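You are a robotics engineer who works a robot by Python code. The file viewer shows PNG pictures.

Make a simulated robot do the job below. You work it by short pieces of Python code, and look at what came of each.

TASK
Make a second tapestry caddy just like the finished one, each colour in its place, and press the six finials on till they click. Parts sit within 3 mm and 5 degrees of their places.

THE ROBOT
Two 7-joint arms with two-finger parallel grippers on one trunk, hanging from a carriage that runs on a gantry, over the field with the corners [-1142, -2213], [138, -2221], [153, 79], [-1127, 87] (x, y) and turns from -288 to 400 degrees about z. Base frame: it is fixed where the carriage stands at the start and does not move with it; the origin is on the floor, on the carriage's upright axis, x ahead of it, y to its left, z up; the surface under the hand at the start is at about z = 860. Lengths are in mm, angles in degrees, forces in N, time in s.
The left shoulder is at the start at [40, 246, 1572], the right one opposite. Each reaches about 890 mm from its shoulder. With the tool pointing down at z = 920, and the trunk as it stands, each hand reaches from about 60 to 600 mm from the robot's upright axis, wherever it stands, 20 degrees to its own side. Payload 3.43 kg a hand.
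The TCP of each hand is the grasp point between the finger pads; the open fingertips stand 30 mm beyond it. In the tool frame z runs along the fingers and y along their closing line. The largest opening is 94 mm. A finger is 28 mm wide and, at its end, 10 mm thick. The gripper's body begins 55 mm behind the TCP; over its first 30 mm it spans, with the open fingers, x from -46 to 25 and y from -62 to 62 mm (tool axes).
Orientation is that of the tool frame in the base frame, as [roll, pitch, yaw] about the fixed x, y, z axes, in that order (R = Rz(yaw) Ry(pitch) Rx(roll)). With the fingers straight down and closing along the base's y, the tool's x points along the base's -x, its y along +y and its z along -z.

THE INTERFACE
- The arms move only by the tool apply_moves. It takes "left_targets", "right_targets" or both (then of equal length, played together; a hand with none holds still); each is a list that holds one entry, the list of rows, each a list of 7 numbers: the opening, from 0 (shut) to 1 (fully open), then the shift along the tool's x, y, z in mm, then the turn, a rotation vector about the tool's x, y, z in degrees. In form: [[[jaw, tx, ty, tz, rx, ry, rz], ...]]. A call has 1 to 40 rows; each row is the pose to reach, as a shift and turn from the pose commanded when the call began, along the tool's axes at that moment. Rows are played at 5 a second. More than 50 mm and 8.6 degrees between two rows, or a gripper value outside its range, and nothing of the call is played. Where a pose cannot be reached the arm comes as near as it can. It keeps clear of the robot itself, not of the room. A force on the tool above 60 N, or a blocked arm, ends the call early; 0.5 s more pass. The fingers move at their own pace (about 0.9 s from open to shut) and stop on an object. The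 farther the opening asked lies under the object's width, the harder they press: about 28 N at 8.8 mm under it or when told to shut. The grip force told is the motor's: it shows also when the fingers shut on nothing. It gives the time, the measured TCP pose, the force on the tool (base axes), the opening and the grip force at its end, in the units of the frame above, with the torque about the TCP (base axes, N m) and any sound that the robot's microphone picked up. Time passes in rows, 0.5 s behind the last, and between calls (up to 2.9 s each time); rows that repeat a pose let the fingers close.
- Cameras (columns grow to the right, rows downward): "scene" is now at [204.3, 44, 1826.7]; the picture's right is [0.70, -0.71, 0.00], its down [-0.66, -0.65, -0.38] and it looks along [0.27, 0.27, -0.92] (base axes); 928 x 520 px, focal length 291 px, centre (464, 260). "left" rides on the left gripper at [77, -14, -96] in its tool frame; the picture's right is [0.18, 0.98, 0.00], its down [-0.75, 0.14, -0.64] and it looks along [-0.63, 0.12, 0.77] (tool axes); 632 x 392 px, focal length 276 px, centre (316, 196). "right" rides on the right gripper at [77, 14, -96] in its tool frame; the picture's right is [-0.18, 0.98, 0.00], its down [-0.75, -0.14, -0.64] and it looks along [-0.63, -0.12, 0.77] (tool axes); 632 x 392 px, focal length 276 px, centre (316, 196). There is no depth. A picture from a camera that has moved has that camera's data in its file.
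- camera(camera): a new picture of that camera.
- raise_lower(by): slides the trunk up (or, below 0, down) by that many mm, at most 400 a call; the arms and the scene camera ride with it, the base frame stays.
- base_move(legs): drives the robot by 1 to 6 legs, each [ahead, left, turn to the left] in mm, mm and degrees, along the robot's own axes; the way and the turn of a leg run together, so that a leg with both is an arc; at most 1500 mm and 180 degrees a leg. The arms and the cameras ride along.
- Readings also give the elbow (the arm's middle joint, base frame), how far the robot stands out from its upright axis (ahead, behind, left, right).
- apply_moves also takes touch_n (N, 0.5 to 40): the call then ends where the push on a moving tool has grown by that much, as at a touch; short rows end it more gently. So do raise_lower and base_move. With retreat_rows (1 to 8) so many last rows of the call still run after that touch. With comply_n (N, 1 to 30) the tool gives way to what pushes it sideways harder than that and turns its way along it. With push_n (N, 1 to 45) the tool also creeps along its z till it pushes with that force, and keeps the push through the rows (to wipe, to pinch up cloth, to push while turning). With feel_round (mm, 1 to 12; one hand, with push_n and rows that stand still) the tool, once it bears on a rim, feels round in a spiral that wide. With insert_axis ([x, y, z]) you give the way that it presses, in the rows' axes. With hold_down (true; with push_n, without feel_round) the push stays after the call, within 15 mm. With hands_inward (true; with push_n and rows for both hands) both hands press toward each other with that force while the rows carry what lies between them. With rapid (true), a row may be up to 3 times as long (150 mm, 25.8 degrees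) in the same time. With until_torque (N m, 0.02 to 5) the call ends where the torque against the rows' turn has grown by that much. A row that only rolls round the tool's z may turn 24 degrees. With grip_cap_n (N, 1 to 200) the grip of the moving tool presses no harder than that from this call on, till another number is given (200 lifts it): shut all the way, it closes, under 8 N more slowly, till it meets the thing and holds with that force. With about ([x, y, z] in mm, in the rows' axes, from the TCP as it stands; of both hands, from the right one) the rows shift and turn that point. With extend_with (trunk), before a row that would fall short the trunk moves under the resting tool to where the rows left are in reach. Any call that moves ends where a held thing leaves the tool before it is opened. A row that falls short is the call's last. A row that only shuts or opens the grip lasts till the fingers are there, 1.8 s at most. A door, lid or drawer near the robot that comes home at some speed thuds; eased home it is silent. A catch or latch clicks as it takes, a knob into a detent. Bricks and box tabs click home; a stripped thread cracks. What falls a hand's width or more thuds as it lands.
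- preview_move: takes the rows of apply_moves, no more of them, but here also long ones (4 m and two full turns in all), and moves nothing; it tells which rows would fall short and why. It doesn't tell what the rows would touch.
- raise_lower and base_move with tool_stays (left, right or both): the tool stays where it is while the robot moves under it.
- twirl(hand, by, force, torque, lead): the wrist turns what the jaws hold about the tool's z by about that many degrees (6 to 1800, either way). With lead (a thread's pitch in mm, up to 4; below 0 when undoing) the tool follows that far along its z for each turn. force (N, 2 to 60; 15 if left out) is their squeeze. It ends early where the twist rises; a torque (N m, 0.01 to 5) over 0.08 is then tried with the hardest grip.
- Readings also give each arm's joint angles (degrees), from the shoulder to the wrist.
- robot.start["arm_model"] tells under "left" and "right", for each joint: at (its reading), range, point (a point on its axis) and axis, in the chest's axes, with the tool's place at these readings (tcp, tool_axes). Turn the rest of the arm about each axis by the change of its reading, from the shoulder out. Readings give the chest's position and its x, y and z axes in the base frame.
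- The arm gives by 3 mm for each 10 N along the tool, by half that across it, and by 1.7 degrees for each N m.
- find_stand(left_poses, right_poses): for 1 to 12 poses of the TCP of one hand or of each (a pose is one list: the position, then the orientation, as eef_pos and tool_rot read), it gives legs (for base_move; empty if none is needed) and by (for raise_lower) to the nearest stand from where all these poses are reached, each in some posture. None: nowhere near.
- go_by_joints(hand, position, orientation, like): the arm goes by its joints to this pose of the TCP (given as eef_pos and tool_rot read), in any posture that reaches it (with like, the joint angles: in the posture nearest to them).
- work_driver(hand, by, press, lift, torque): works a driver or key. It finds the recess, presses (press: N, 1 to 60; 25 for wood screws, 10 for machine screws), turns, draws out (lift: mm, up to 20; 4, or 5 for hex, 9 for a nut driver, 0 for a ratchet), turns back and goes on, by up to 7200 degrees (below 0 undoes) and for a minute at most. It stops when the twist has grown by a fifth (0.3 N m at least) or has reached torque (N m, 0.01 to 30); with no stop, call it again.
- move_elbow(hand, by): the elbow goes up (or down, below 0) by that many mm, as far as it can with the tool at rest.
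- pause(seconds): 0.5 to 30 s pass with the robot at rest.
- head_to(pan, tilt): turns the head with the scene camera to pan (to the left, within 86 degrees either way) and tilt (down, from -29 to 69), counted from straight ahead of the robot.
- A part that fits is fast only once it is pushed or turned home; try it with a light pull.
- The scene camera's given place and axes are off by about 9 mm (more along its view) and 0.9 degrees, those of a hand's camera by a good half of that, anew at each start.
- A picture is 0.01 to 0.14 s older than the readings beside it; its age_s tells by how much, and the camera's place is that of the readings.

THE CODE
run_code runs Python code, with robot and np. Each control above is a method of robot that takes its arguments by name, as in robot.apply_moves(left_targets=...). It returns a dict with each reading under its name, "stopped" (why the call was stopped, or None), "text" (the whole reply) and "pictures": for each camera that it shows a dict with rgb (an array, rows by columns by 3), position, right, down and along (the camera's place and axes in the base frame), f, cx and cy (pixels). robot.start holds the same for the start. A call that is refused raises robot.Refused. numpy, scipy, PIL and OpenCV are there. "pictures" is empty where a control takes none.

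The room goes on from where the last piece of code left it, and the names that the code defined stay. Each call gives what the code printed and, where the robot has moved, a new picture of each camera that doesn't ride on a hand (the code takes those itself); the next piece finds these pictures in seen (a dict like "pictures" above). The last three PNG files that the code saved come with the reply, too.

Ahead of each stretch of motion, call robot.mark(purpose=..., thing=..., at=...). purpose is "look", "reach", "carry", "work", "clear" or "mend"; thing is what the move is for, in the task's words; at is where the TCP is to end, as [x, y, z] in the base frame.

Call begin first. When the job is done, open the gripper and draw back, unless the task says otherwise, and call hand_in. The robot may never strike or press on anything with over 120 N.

Request:
begin()

```text
The code runs in /workdir/runs/start0.
t: 0.0
left_eef_pos: [225.6, 321.3, 1116.8]
left_tool_rot: [180.0, 0.0, 180.0]
left_force: [-0.3, -0.4, 0.3]
left_ft_torque: [0.0, 0.01, -0.01]
left_grip_width: 93.7
left_grip_force: 0.0
left_joint angles: [-34.0, 6.4, 2.8, 133.4, 36.3, -101.7, -34.5]
left_elbow: [-122.7, 285.5, 1274.5]
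right_eef_pos: [462.9, 29.8, 1170.4]
right_tool_rot: [179.9, 0.0, -179.9]
right_force: [1.3, 0.3, 0.1]
right_ft_torque: [-0.01, -0.01, 0.01]
right_grip_width: 94.1
right_grip_force: 0.1
right_joint angles: [22.2, -7.8, -40.9, 86.9, 25.6, -110.6, 16.6]
right_elbow: [189.5, -180.3, 1272.3]
trunk travel left (down, up): [-725.0, 56.0]
robot x, y, heading: [-1.0, 0.9, 0.2]
stands out: [510.0, 186.0, 383.0, 311.0]
chest position: [-0.2, -0.5, 1571.8]
chest axes: [[1.0, 0.0, 0.0], [0.0, 1.0, 0.0], [0.0, 0.0, 1.0]]
head pan, tilt: [44.8, 67.4]
at 0 s; pictures: scene
```

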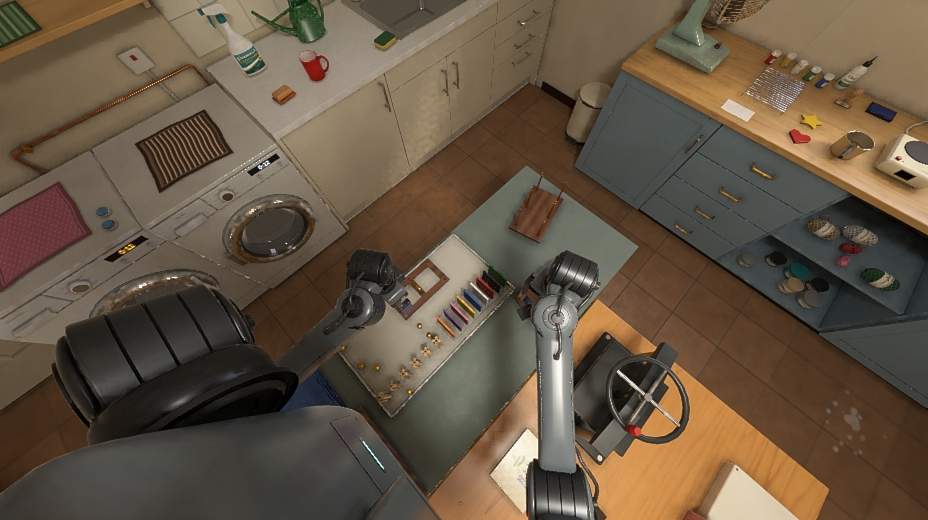

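```python
from PIL import Image
import json
print(robot.start.keys())
print(robot.start["arm_model"])
def save(p,name,box=None,s=1):
    im=Image.fromarray(p['rgb'])
    if box: im=im.crop(box)
    if s!=1: im=im.resize((int(im.width*s),int(im.height*s)),Image.LANCZOS)
    im.save(name)
def cam(c):
    r=robot.camera(camera=c)
    return r['pictures'][c]
S0=cam('scene');L0=cam('left');R0=cam('right')
for p in (S0,L0,R0): print({k:v for k,v in p.items() if k!='rgb'})
save(S0,'s.png',(280,140,680,460),3.5)
save(L0,'l.png',None,2)
save(R0,'r.png',None,2)
```

```text
dict_keys(['stopped', 'text', 't', 'left_eef_pos', 'left_tool_rot', 'left_force', 'left_ft_torque', 'left_grip_width', 'left_grip_force', 'left_joint angles', 'left_elbow', 'right_eef_pos', 'right_tool_rot', 'right_force', 'right_ft_torque', 'right_grip_width', 'right_grip_force', 'right_joint angles', 'right_elbow', 'trunk travel left (down, up)', 'robot x, y, heading', 'stands out', 'chest position', 'chest axes', 'head pan, tilt', 'pictures', 'arm_model'])
{'left': {'at': [-33.97, 6.43, 2.83, 133.38, 36.31, -101.72, -34.5], 'range': [[-66.0, 170.0], [-23.0, 147.0], [-147.0, 147.0], [2.0, 144.0], [-84.0, 84.0], [-115.0, 115.0], [-172.0, 172.0]], 'point': [[40.0, 173.2, 0.0], [40.0, 246.2, 0.0], [-16.4, 257.6, -83.7], [-122.1, 285.6, -296.5], [162.1, 277.6, -280.8], [225.2, 320.9, -264.9], [225.2, 320.9, -319.9]], 'axis': [[0.0, -1.0, 0.0], [0.8293, 0.0, -0.5587], [0.5552, -0.1119, 0.8241], [-0.0216, -0.9925, -0.1203], [-0.1674, -0.115, 0.9791], [0.5663, -0.8242, 0.0], [0.0, 0.0, 1.0]], 'slides': [False, False, False, False, False, False, False], 'tcp': [225.2, 320.9, -454.9], 'tool_axes': [[-1.0, 0.0001, 0.0], [0.0001, 1.0, 0.0], [0.0, 0.0, -1.0]]}, 'right': {'at': [22.23, -7.82, -40.95, 86.89, 25.64, -110.64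, 16.6], 'range': [[-66.0, 170.0], [-23.0, 147.0], [-147.0, 147.0], [2.0, 144.0], [-84.0, 84.0], [-115.0, 115.0], [-172.0, 172.0]], 'point': [[40.0, -173.2, 0.0], [40.0, -246.2, 0.0], [78.1, -232.4, -93.2], [187.8, -179.8, -299.2], [392.2, 9.0, -238.4], [462.3, 29.9, -210.9], [462.3, 29.9, -265.9]], 'axis': [[0.0, -1.0, 0.0], [-0.9257, 0.0, -0.3782], [0.3747, 0.1361, -0.9171], [0.6456, -0.7483, 0.1528], [0.3381, 0.1007, -0.9357], [0.2856, -0.9583, 0.0001], [0.0003, 0.0, -1.0]], 'slides': [False, False, False, False, False, False, False], 'tcp': [462.3, 29.8, -400.9], 'tool_axes': [[-1.0, 0.0001, -0.0003], [0.0001, 1.0, 0.0], [0.0003, 0.0, -1.0]]}}
{'position': array([ 204.3,   44. , 1826.7]), 'right': array([ 0.7043, -0.7099,  0.    ]), 'down': array([-0.6555, -0.6504, -0.3837]), 'along': array([ 0.2724,  0.2703, -0.9234]), 'f': 291.1, 'cx': 464.0, 'cy': 260.0, 'age_s': 0.123}
{'position': array([ 149.3,  307.9, 1213.8]), 'right': array([-1.836e-01,  9.830e-01,  3.000e-04]), 'down': array([0.7538, 0.1406, 0.6418]), 'along': array([ 0.6309,  0.118 , -0.7668]), 'f': 275.6, 'cx': 316.0, 'cy': 196.0, 'age_s': 0.09}
{'position': array([ 384.9,   44.7, 1266.3]), 'right': array([ 1.851e-01,  9.827e-01, -3.000e-04]), 'down': array([ 0.7535, -0.1418,  0.642 ]), 'along': array([ 0.6309, -0.119 , -0.7667]), 'f': 275.6, 'cx': 316.0, 'cy': 196.0, 'age_s': 0.104}
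at 0 s; pictures: s.png, l.png, r.png
```

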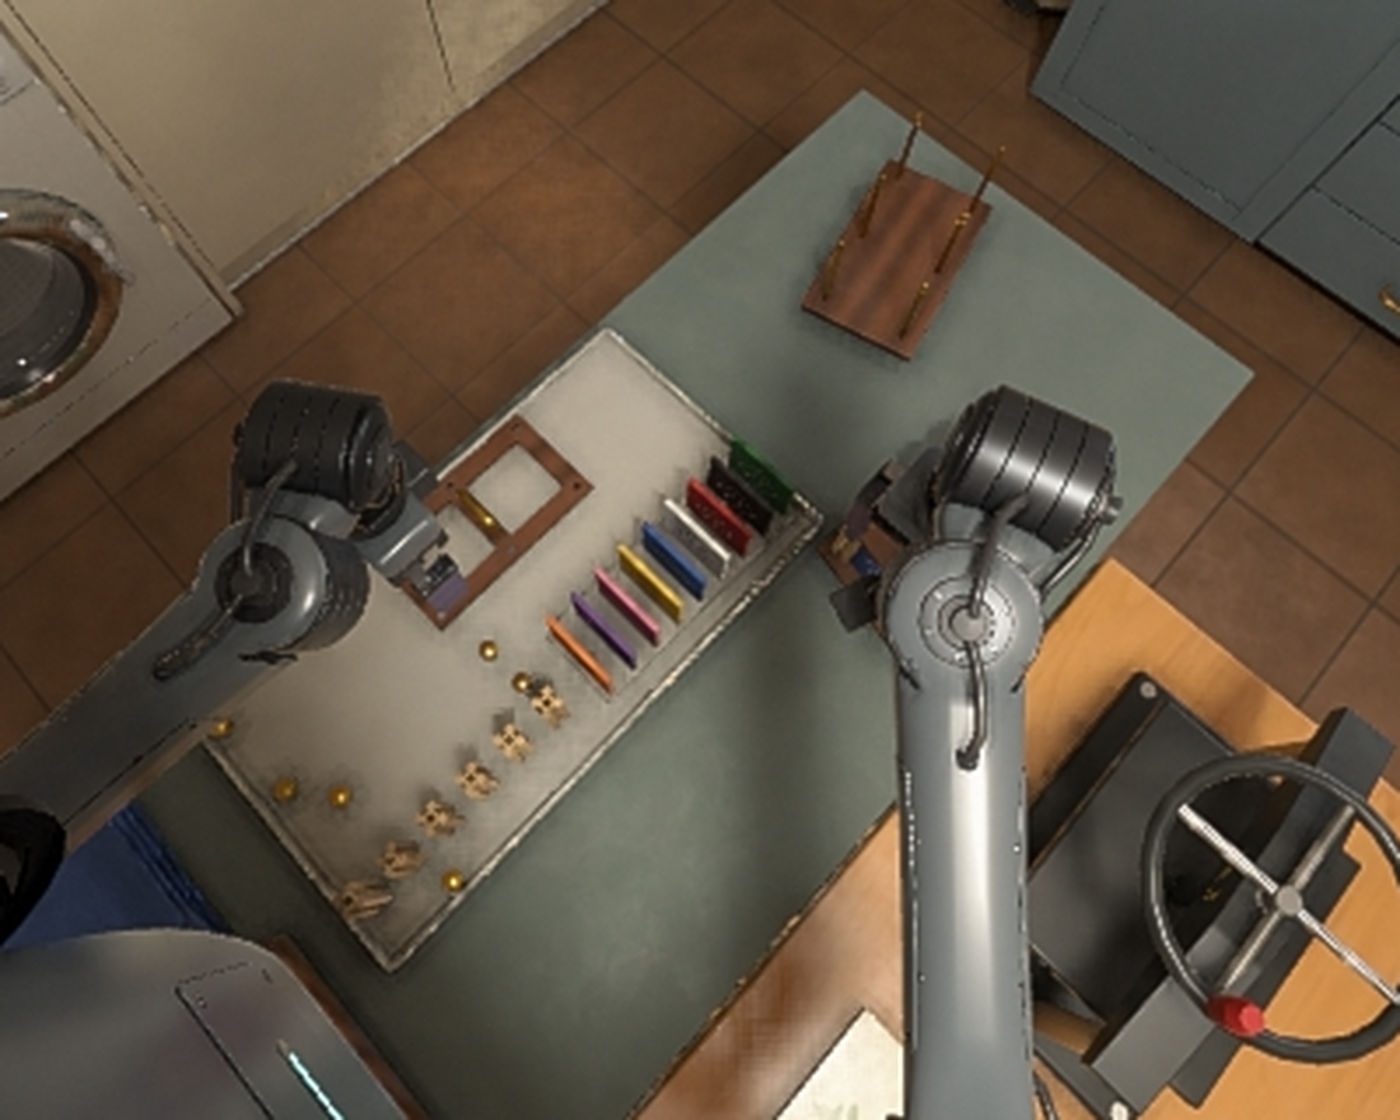

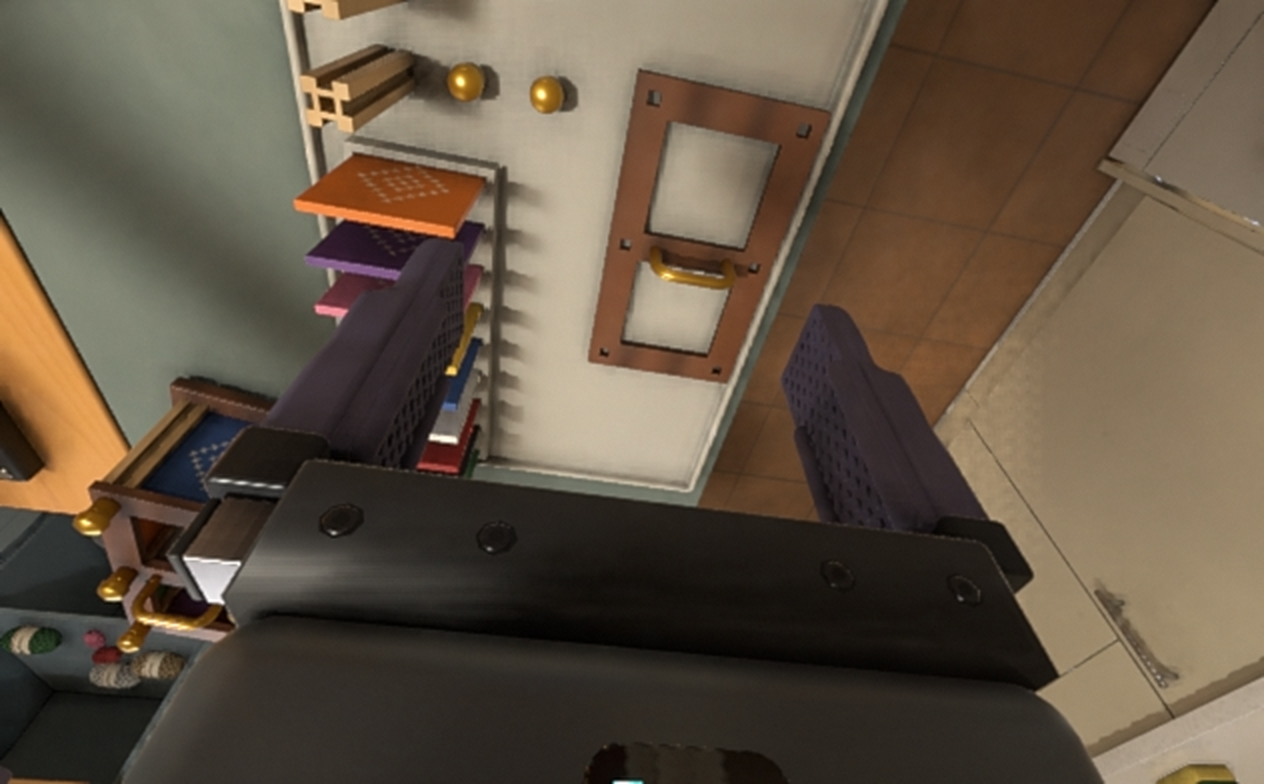

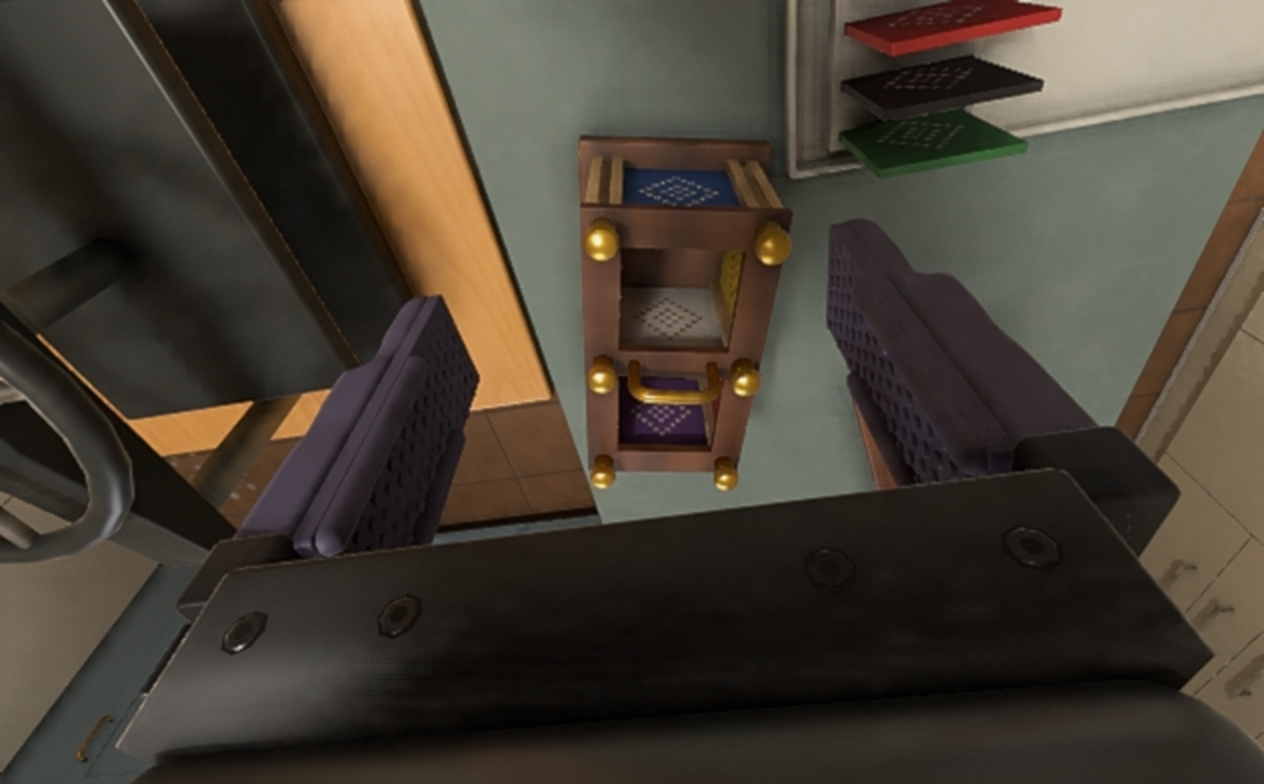

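```python
import cv2
from scipy.spatial.transform import Rotation as Rot
np.set_printoptions(precision=1,suppress=True,linewidth=160)
def ray(p,u,v):
    d=p['along']+p['right']*(u-p['cx'])/p['f']+p['down']*(v-p['cy'])/p['f']
    return d/np.linalg.norm(d)
def bp(p,u,v,z):
    d=ray(p,u,v);return p['position']+d*(z-p['position'][2])/d[2]
def proj(p,X):
    X=np.asarray(X,float)-p['position']
    w=X@p['along']
    return np.stack([p['cx']+p['f']*(X@p['right'])/w,p['cy']+p['f']*(X@p['down'])/w],-1)
def tri(obs):
    A=np.zeros((3,3));b=np.zeros(3)
    for p,u,v in obs:
        d=ray(p,u,v);M=np.eye(3)-np.outer(d,d);A+=M;b+=M@p['position']
    X=np.linalg.solve(A,b)
    return X,[np.round(proj(p,X)-[u,v],1) for p,u,v in obs]
from PIL import ImageDraw
def zoom(p,name,box,s,grid=10,pts=None,gain=1.0,lines=None):
    x0,y0,x1,y1=box
    a=p['rgb'].astype(float)
    if gain!=1: a=255*(a/255)**(1/gain)
    im=Image.fromarray(a.clip(0,255).astype(np.uint8)).crop(box).resize(((x1-x0)*s,(y1-y0)*s),Image.BICUBIC)
    d=ImageDraw.Draw(im)
    if grid:
        for x in range((x0//grid+1)*grid,x1,grid):
            X=(x-x0+.5)*s; d.line([(X,0),(X,8)],fill=(255,255,0)); d.text((X+2,8),str(x),fill=(255,255,0))
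            d.line([(X,im.height-8),(X,im.height)],fill=(255,255,0))
        for y in range((y0//grid+1)*grid,y1,grid):
            Y=(y-y0+.5)*s; d.line([(0,Y),(8,Y)],fill=(255,255,0)); d.text((10,Y-5),str(y),fill=(255,255,0))
            d.line([(im.width-8,Y),(im.width,Y)],fill=(255,255,0))
    if pts is not None:
        for u,v in np.reshape(pts,(-1,2)):
            X=(u-x0+.5)*s;Y=(v-y0+.5)*s
            d.line([(X-5,Y),(X+5,Y)],fill=(0,255,255));d.line([(X,Y-5),(X,Y+5)],fill=(0,255,255))
    if lines is not None:
        for l in lines:
            d.line([((u-x0+.5)*s,(v-y0+.5)*s) for u,v in l],fill=(0,255,0))
    im.save(name)
zoom(R0,'a.png',(270,50,420,260),6,gain=1.4)
zoom(L0,'b.png',(130,0,430,250),5,gain=1.3)
zoom(S0,'c.png',(490,160,590,260),11,gain=1.3)
for n,(u,v) in dict(base1=(510,227),base2=(539,242),base3=(563,198),base4=(535,186),tabc=(527,166),tabc2=(638,247),trayc=(454,234),trayc2=(515,288),trayc3=(392,417),trayc4=(338,351)).items(): print(n,bp(S0,u,v,865))
```

```text
base1 [704.9 297.4 865. ]
base2 [732.8 180.4 865. ]
base3 [948.7 235.3 865. ]
base4 [915.6 349.7 865. ]
tabc [969.9 437.  865. ]
tabc2 [971.2 -88.6 865. ]
trayc [536.1 425.6 865. ]
trayc2 [537.5 127.5 865. ]
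trayc3 [-12.9 124.9 865. ]
trayc4 [-14.5 389.  865. ]
at 0 s; pictures: a.png, b.png, c.png
```

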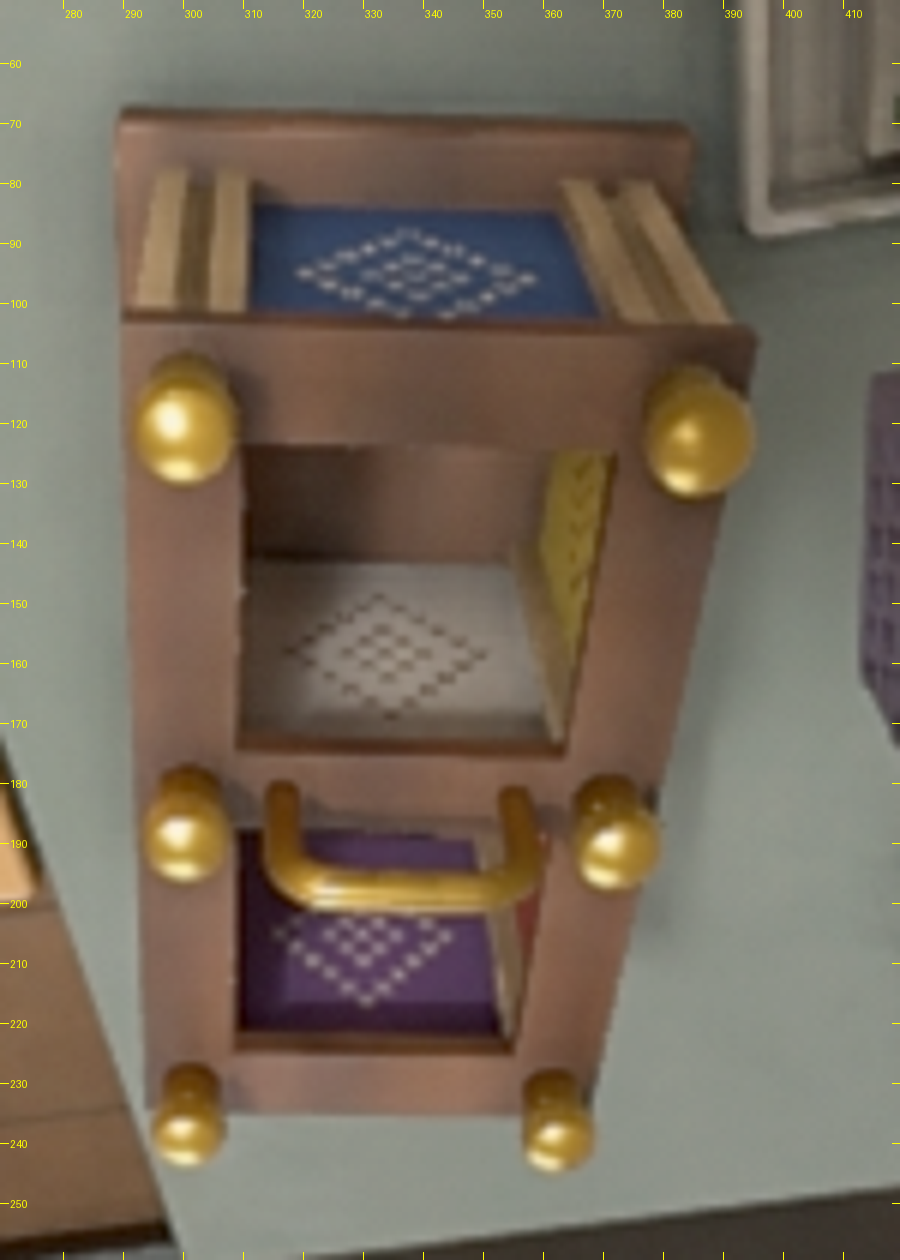

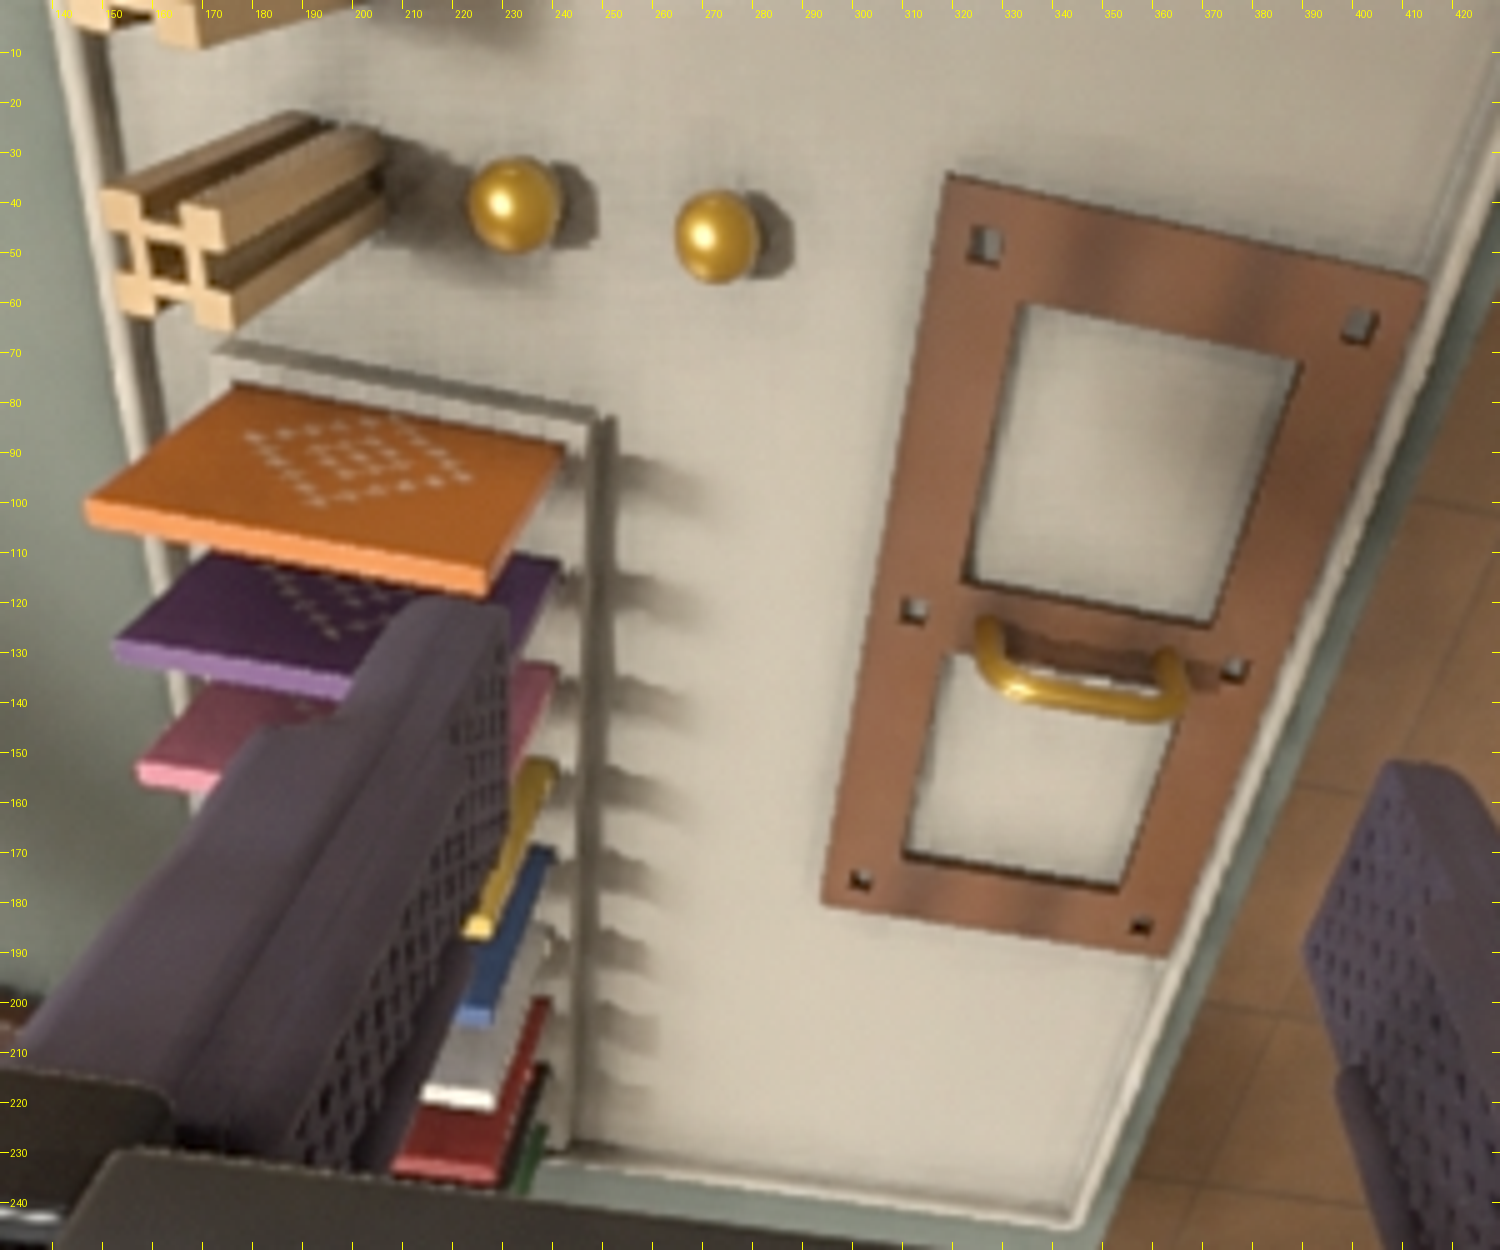

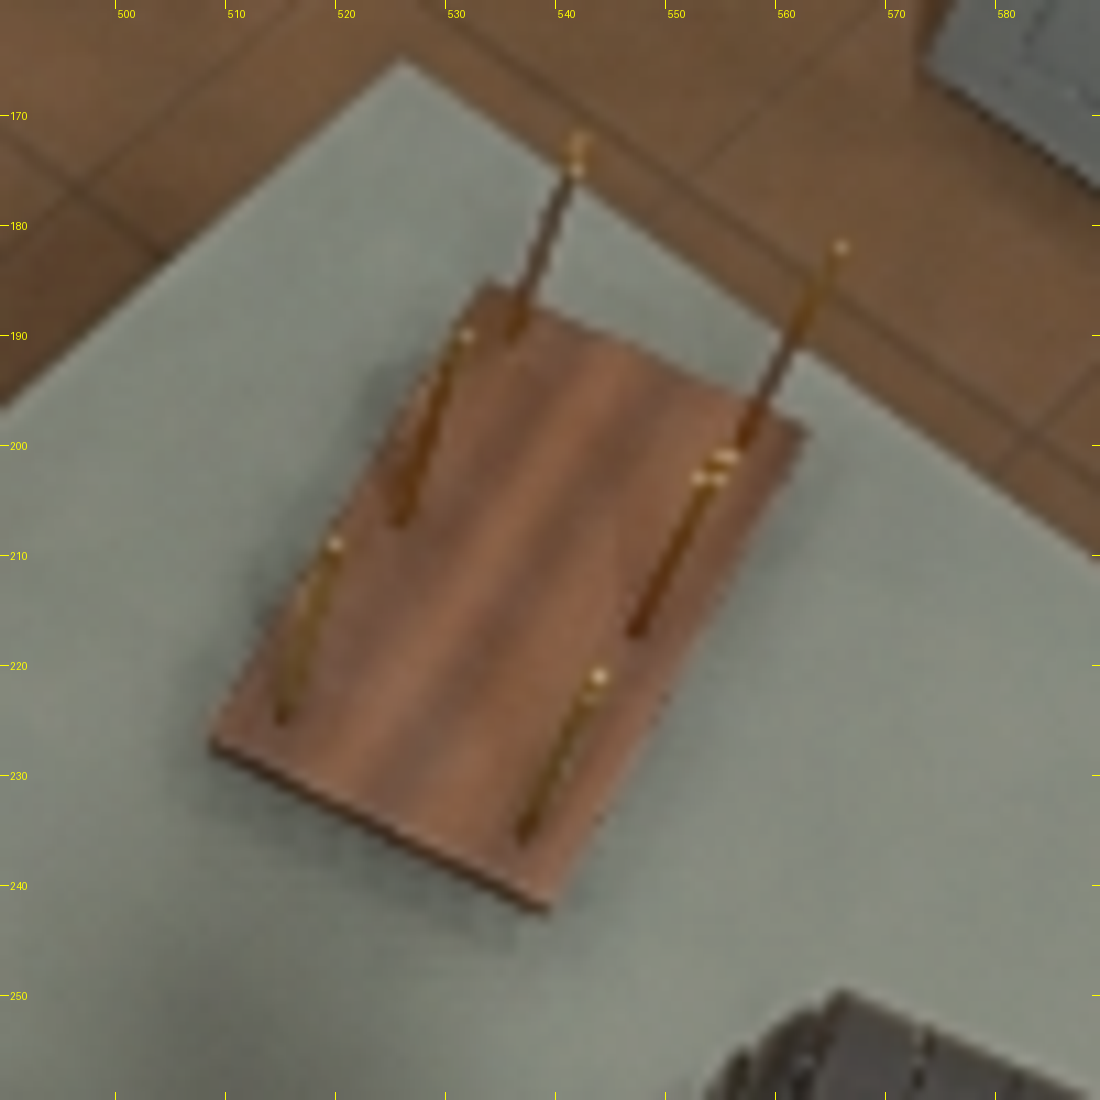

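```python
zoom(S0,'a.png',(325,310,455,425),10,gain=1.3)
zoom(S0,'b.png',(385,245,535,350),9,gain=1.3)
zoom(L0,'c.png',(20,175,150,335),8,gain=1.8)
```

```text
at 0 s; pictures: a.png, b.png, c.png
```

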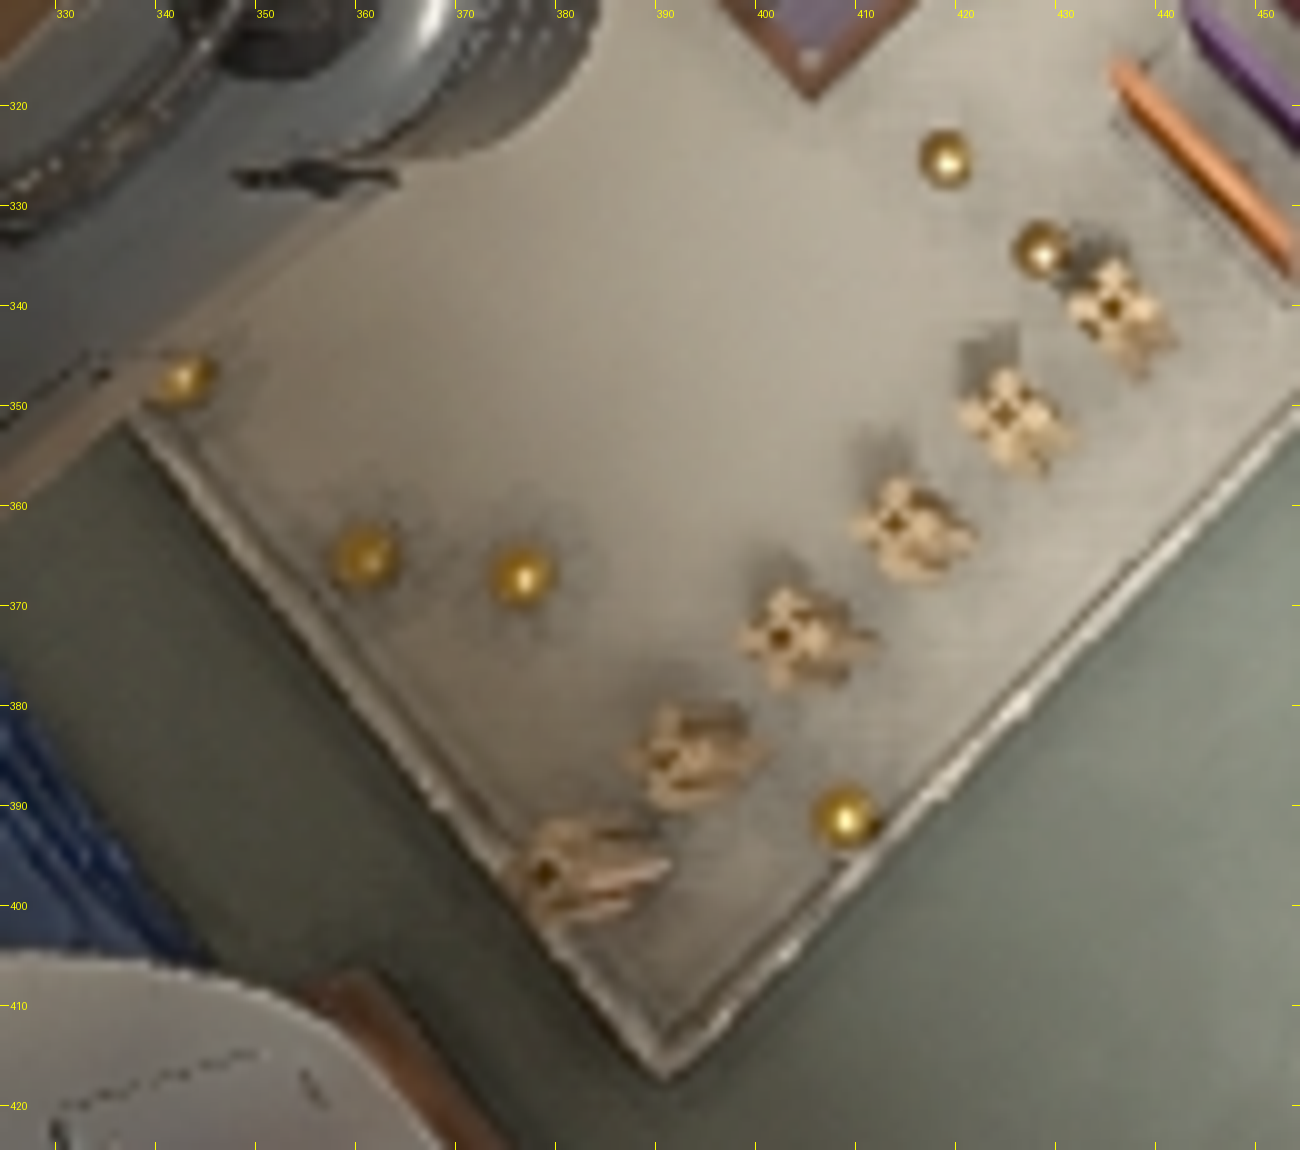

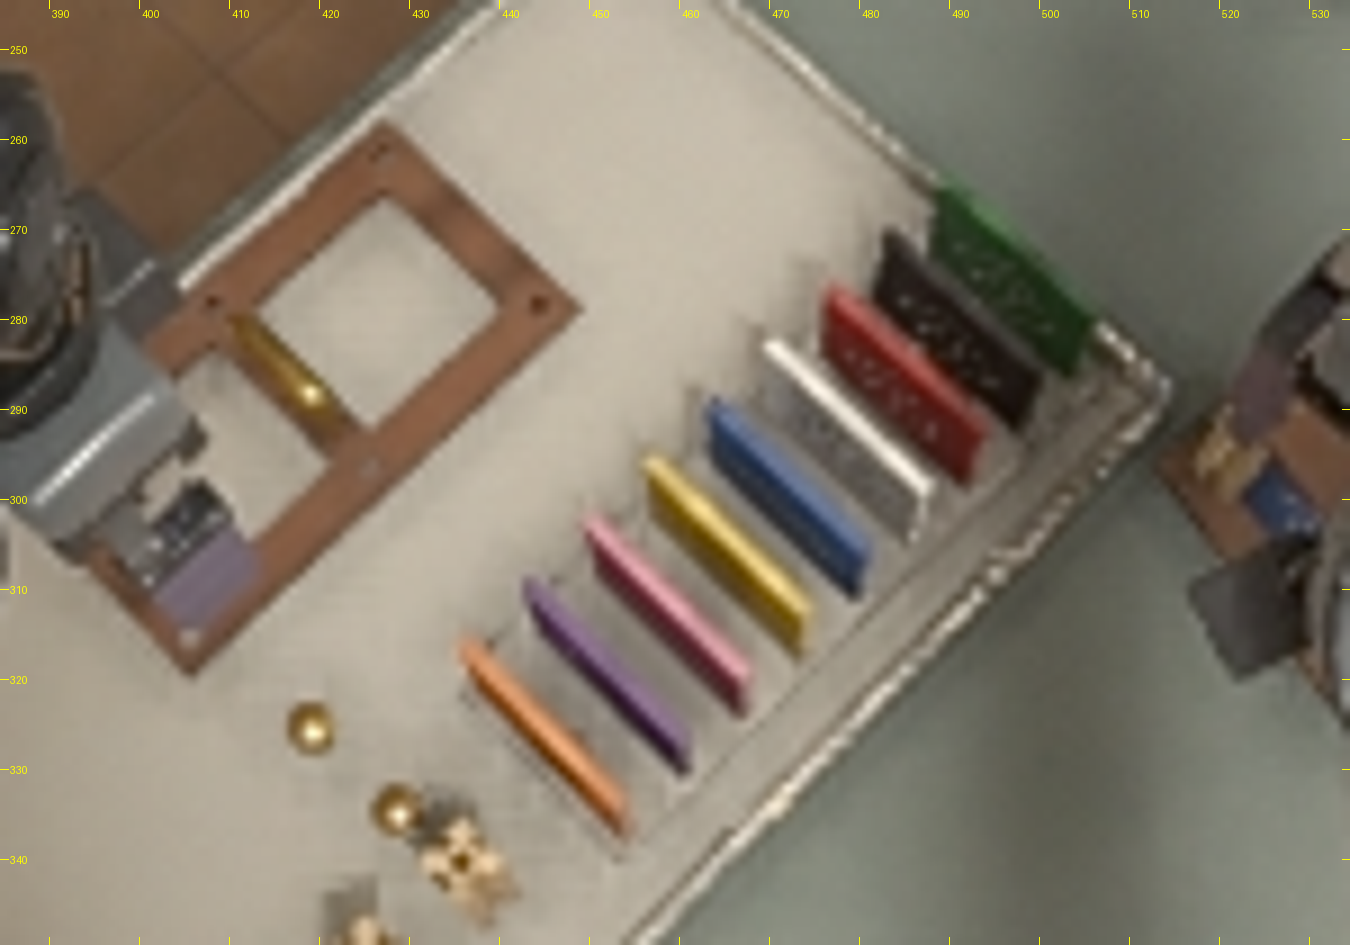

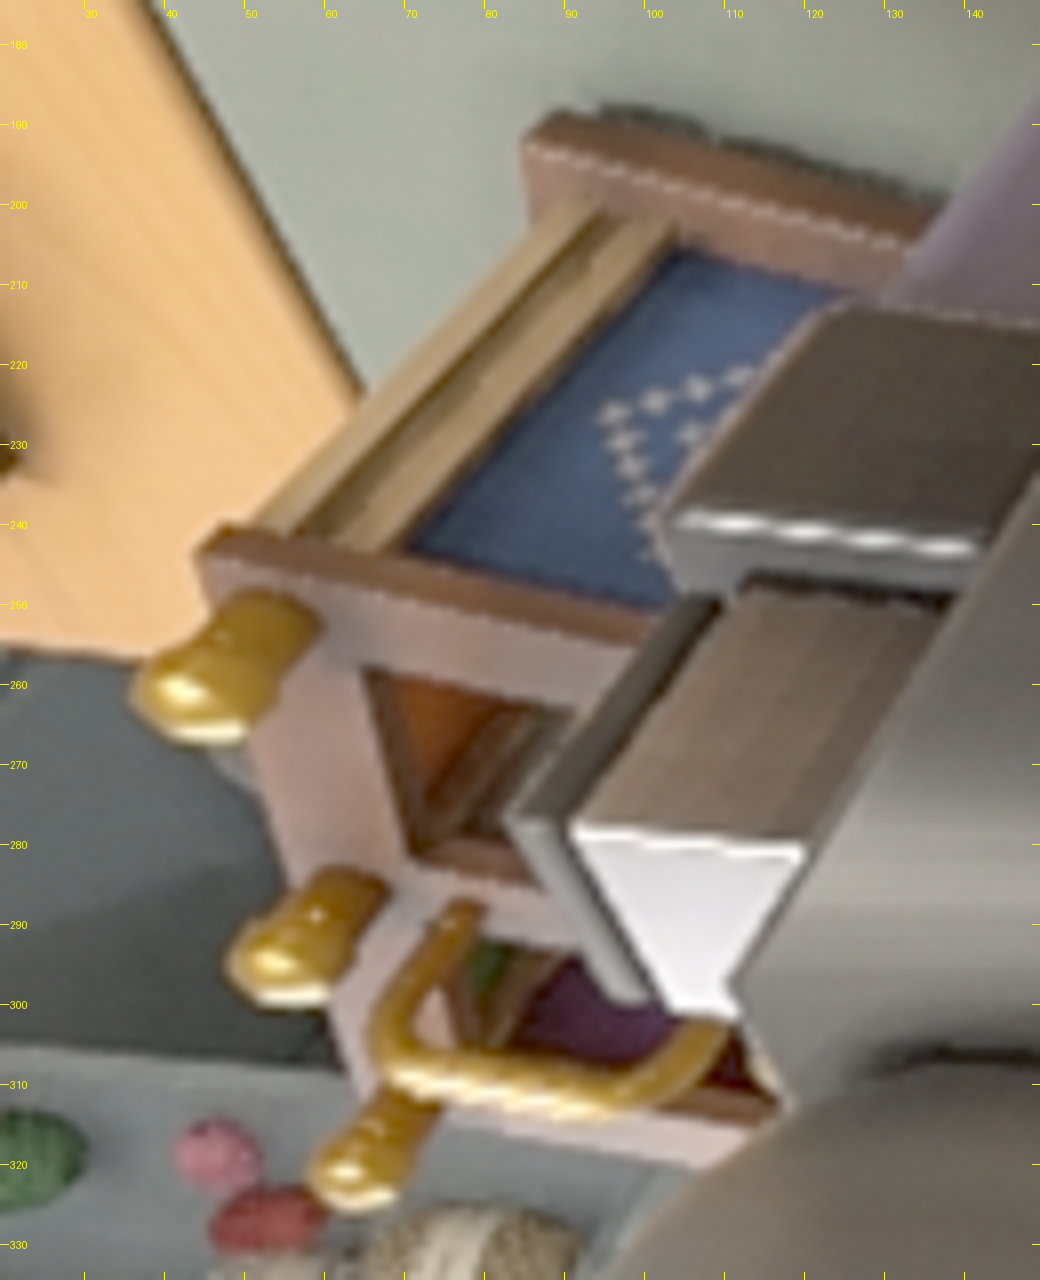

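```python
print('finial1',tri([(S0,419,325.3),(L0,273,47)]))
print('finial2',tri([(S0,428.5,334.5),(L0,232.5,40.7)]))
print('post top',tri([(S0,435.6,340),(L0,163,51.5)]))
print('frame hole far -y',tri([(S0,444.5,278.5),(L0,301.8,175.6)]))
print('frame hole far +y',tri([(S0,426.5,261.5),(L0,358,185)]))
print('frame hole mid -y',tri([(S0,425.5,296.5),(L0,312.5,121.3)]))
print('frame hole mid +y',tri([(S0,408.2,278),(L0,376.5,133.3)]))
print('frame hole near -y',tri([(S0,405.6,315.3),(L0,326.5,48.6)]))
print('orange +y',tri([(S0,436.3,316),(L0,226.5,116.5)]))
print('orange -y',tri([(S0,454,335),(L0,146.5,102)]))
print('model finials',tri([(R0,300.3,121),(L0,45,261)]),tri([(R0,300.3,189),(L0,55,294.5)]),tri([(R0,300.8,237.5),(L0,64,320.5)]))
for z in (866,870,874):
    h=[bp(L0,u,v,z) for u,v in [(326.5,48.6),(401.3,64.8),(312.5,121.3),(376.5,133.3),(301.8,175.6),(358,185)]]
    print(z,np.array(h),np.linalg.norm(h[0]-h[1]),np.linalg.norm(h[0]-h[4]))
for u,v in [(435.6,340),(425,351),(413.8,361.8),(402.4,373.3),(390.7,385.4),(379,396.8)]: print('post',bp(S0,u,v,945))
for u,v in [(419,325.3),(428.5,334.5),(409,391.3),(376.7,367),(361,365.3),(342.8,347.3)]: print('fin',bp(S0,u,v,885))
for (u,v),(u2,v2) in [((515.2,225),(520,209)),((537.2,235.8),(544,221)),((526,207),(532,190)),((547.3,217),(555,201)),((536,190.5),(542.3,172)),((557,200),(566,182))]:
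    b=bp(S0,u,v,872); zs=np.arange(900,1050.);e=np.linalg.norm(proj(S0,np.c_[0*zs+b[0],0*zs+b[1],zs])-[u2,v2],axis=1)
    print('rod',b,zs[e.argmin()],e.min())
```

```text
finial1 (array([224.2, 270.3, 863.3]), [array([ 0.4, -1.5]), array([-2. , -4.7])])
finial2 (array([226.1, 225.6, 864.2]), [array([ 0.5, -1.4]), array([-1.9, -4.6])])
post top (array([228.1, 183.7, 943.9]), [array([ 0.5, -1.3]), array([-2.6, -4.9])])
frame hole far -y (array([391.3, 327.3, 872.5]), [array([-0.5, -1.4]), array([-2.7, -2. ])])
frame hole far +y (array([386.6, 413.3, 883.6]), [array([-0.6, -0.9]), array([-2.3, -1.1])])
frame hole mid -y (array([303. , 327.9, 868.6]), [array([-0.4, -1.7]), array([-3.1, -3.1])])
frame hole mid +y (array([302. , 414.7, 878.6]), [array([-0.6, -1. ]), array([-2.6, -1.3])])
frame hole near -y (array([215.3, 329.5, 858. ]), [array([ 0.2, -1.9]), array([-2.6, -5.3])])
orange +y (array([278.6, 236.1, 944.3]), [array([ 0.1, -1.9]), array([-3.5, -4.8])])
orange -y (array([278.2, 157.4, 941.4]), [array([ 0.5, -2.1]), array([-4.2, -5.9])])
model finials (array([510.5,   6.3, 987. ]), [array([2.3, 1.8]), array([-2.1, -1.5])]) (array([601.9, -15.5, 986. ]), [array([1.1, 0.9]), array([-0.9, -0.9])]) (array([694.7, -36.6, 984.6]), [array([0.5, 0.5]), array([-0.4, -0.5])])
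866 [[218.5 333.  866. ]
 [219.1 423.2 866. ]
 [307.9 332.8 866. ]
 [309.  422.9 866. ]
 [399.  332.2 866. ]
 [400.7 423.  866. ]] 90.10923459745311 180.50625147632857
870 [[217.7 332.8 870. ]
 [218.3 421.8 870. ]
 [306.  332.5 870. ]
 [307.2 421.6 870. ]
 [396.1 331.9 870. ]
 [397.8 421.7 870. ]] 89.0729006745382 178.4302738860315
874 [[216.9 332.5 874. ]
 [217.5 420.5 874. ]
 [304.2 332.2 874. ]
 [305.3 420.3 874. ]
 [393.2 331.7 874. ]
 [395.  420.3 874. ]] 88.0365667516233 176.3542962957344
post [224.5 181.8 945. ]
post [181.6 181.  945. ]
post [139.  181.8 945. ]
post [ 96.  181.6 945. ]
post [ 52.6 180.8 945. ]
post [ 11.5 181.4 945. ]
fin [219.7 262.4 885. ]
fin [221.6 219.5 885. ]
fin [ 70.  139.4 885. ]
fin [ 45.3 260.  885. ]
fin [ 14.6 297.7 885. ]
fin [  7.1 380.3 885. ]
rod [721.3 287.4 872. ] 981.0 0.41883400601277204
rod [744.  200.2 872. ] 977.0 0.5861182908309673
rod [810.3 309.7 872. ] 980.0 0.07355197931652332
rod [833.  223.8 872. ] 977.0 0.37035945939122317
rod [896.5 330.9 872. ] 981.0 0.6369041145932155
rod [919.5 244.8 872. ] 982.0 0.21367901843523815
at 0 s; pictures: none, as the robot has not moved
```

```python
def fs(hand,poses):
    try:
        r=robot.find_stand(**{hand+'_poses':poses}); return r['text']
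    except robot.Refused as e: return 'REF '+str(e)
def P(x,y,z,yaw): return [x,y,z,180,0,((yaw+180)%360)-180]
far=[P(920,245,940,194),P(897,331,940,194),P(897,331,1070,194),P(908,288,950,284),P(721,287,940,194)]
posts=[P(11,181,940,180),P(11,181,1070,180),P(225,182,940,180)]
pan=[P(278,197,945,270),P(520,197,945,270)]
fin=[P(7,380,885,270),P(70,139,885,270),P(307,377,900,270)]
for h in ('left','right'):
    print(h,'far',fs(h,far))
    print(h,'far+pan',fs(h,far+pan))
    print(h,'far+pan+posts',fs(h,far+pan+posts))
    print(h,'all',fs(h,far[:4]+pan+posts+fin))
```

```text
left far legs: [[150.0, 78.8, 0.0], [0.0, 0.0, -60.0]]
by: -300.0
left far+pan legs: [[149.5, 1.5, 0.0], [0.0, 0.0, -60.0]]
by: -200.0
left far+pan+posts legs: None
by: None
left all legs: None
by: None
right far legs: [[150.0, 78.8, 0.0], [0.0, 0.0, 90.0]]
by: -300.0
right far+pan legs: [[150.0, 78.8, 0.0], [0.0, 0.0, 90.0]]
by: -200.0
right far+pan+posts legs: [[149.5, 1.5, 0.0], [0.0, 0.0, 90.0]]
by: -200.0
right all legs: [[149.0, -68.7, 0.0], [0.0, 0.0, 90.0]]
by: -200.0
at 0 s; pictures: scene
```

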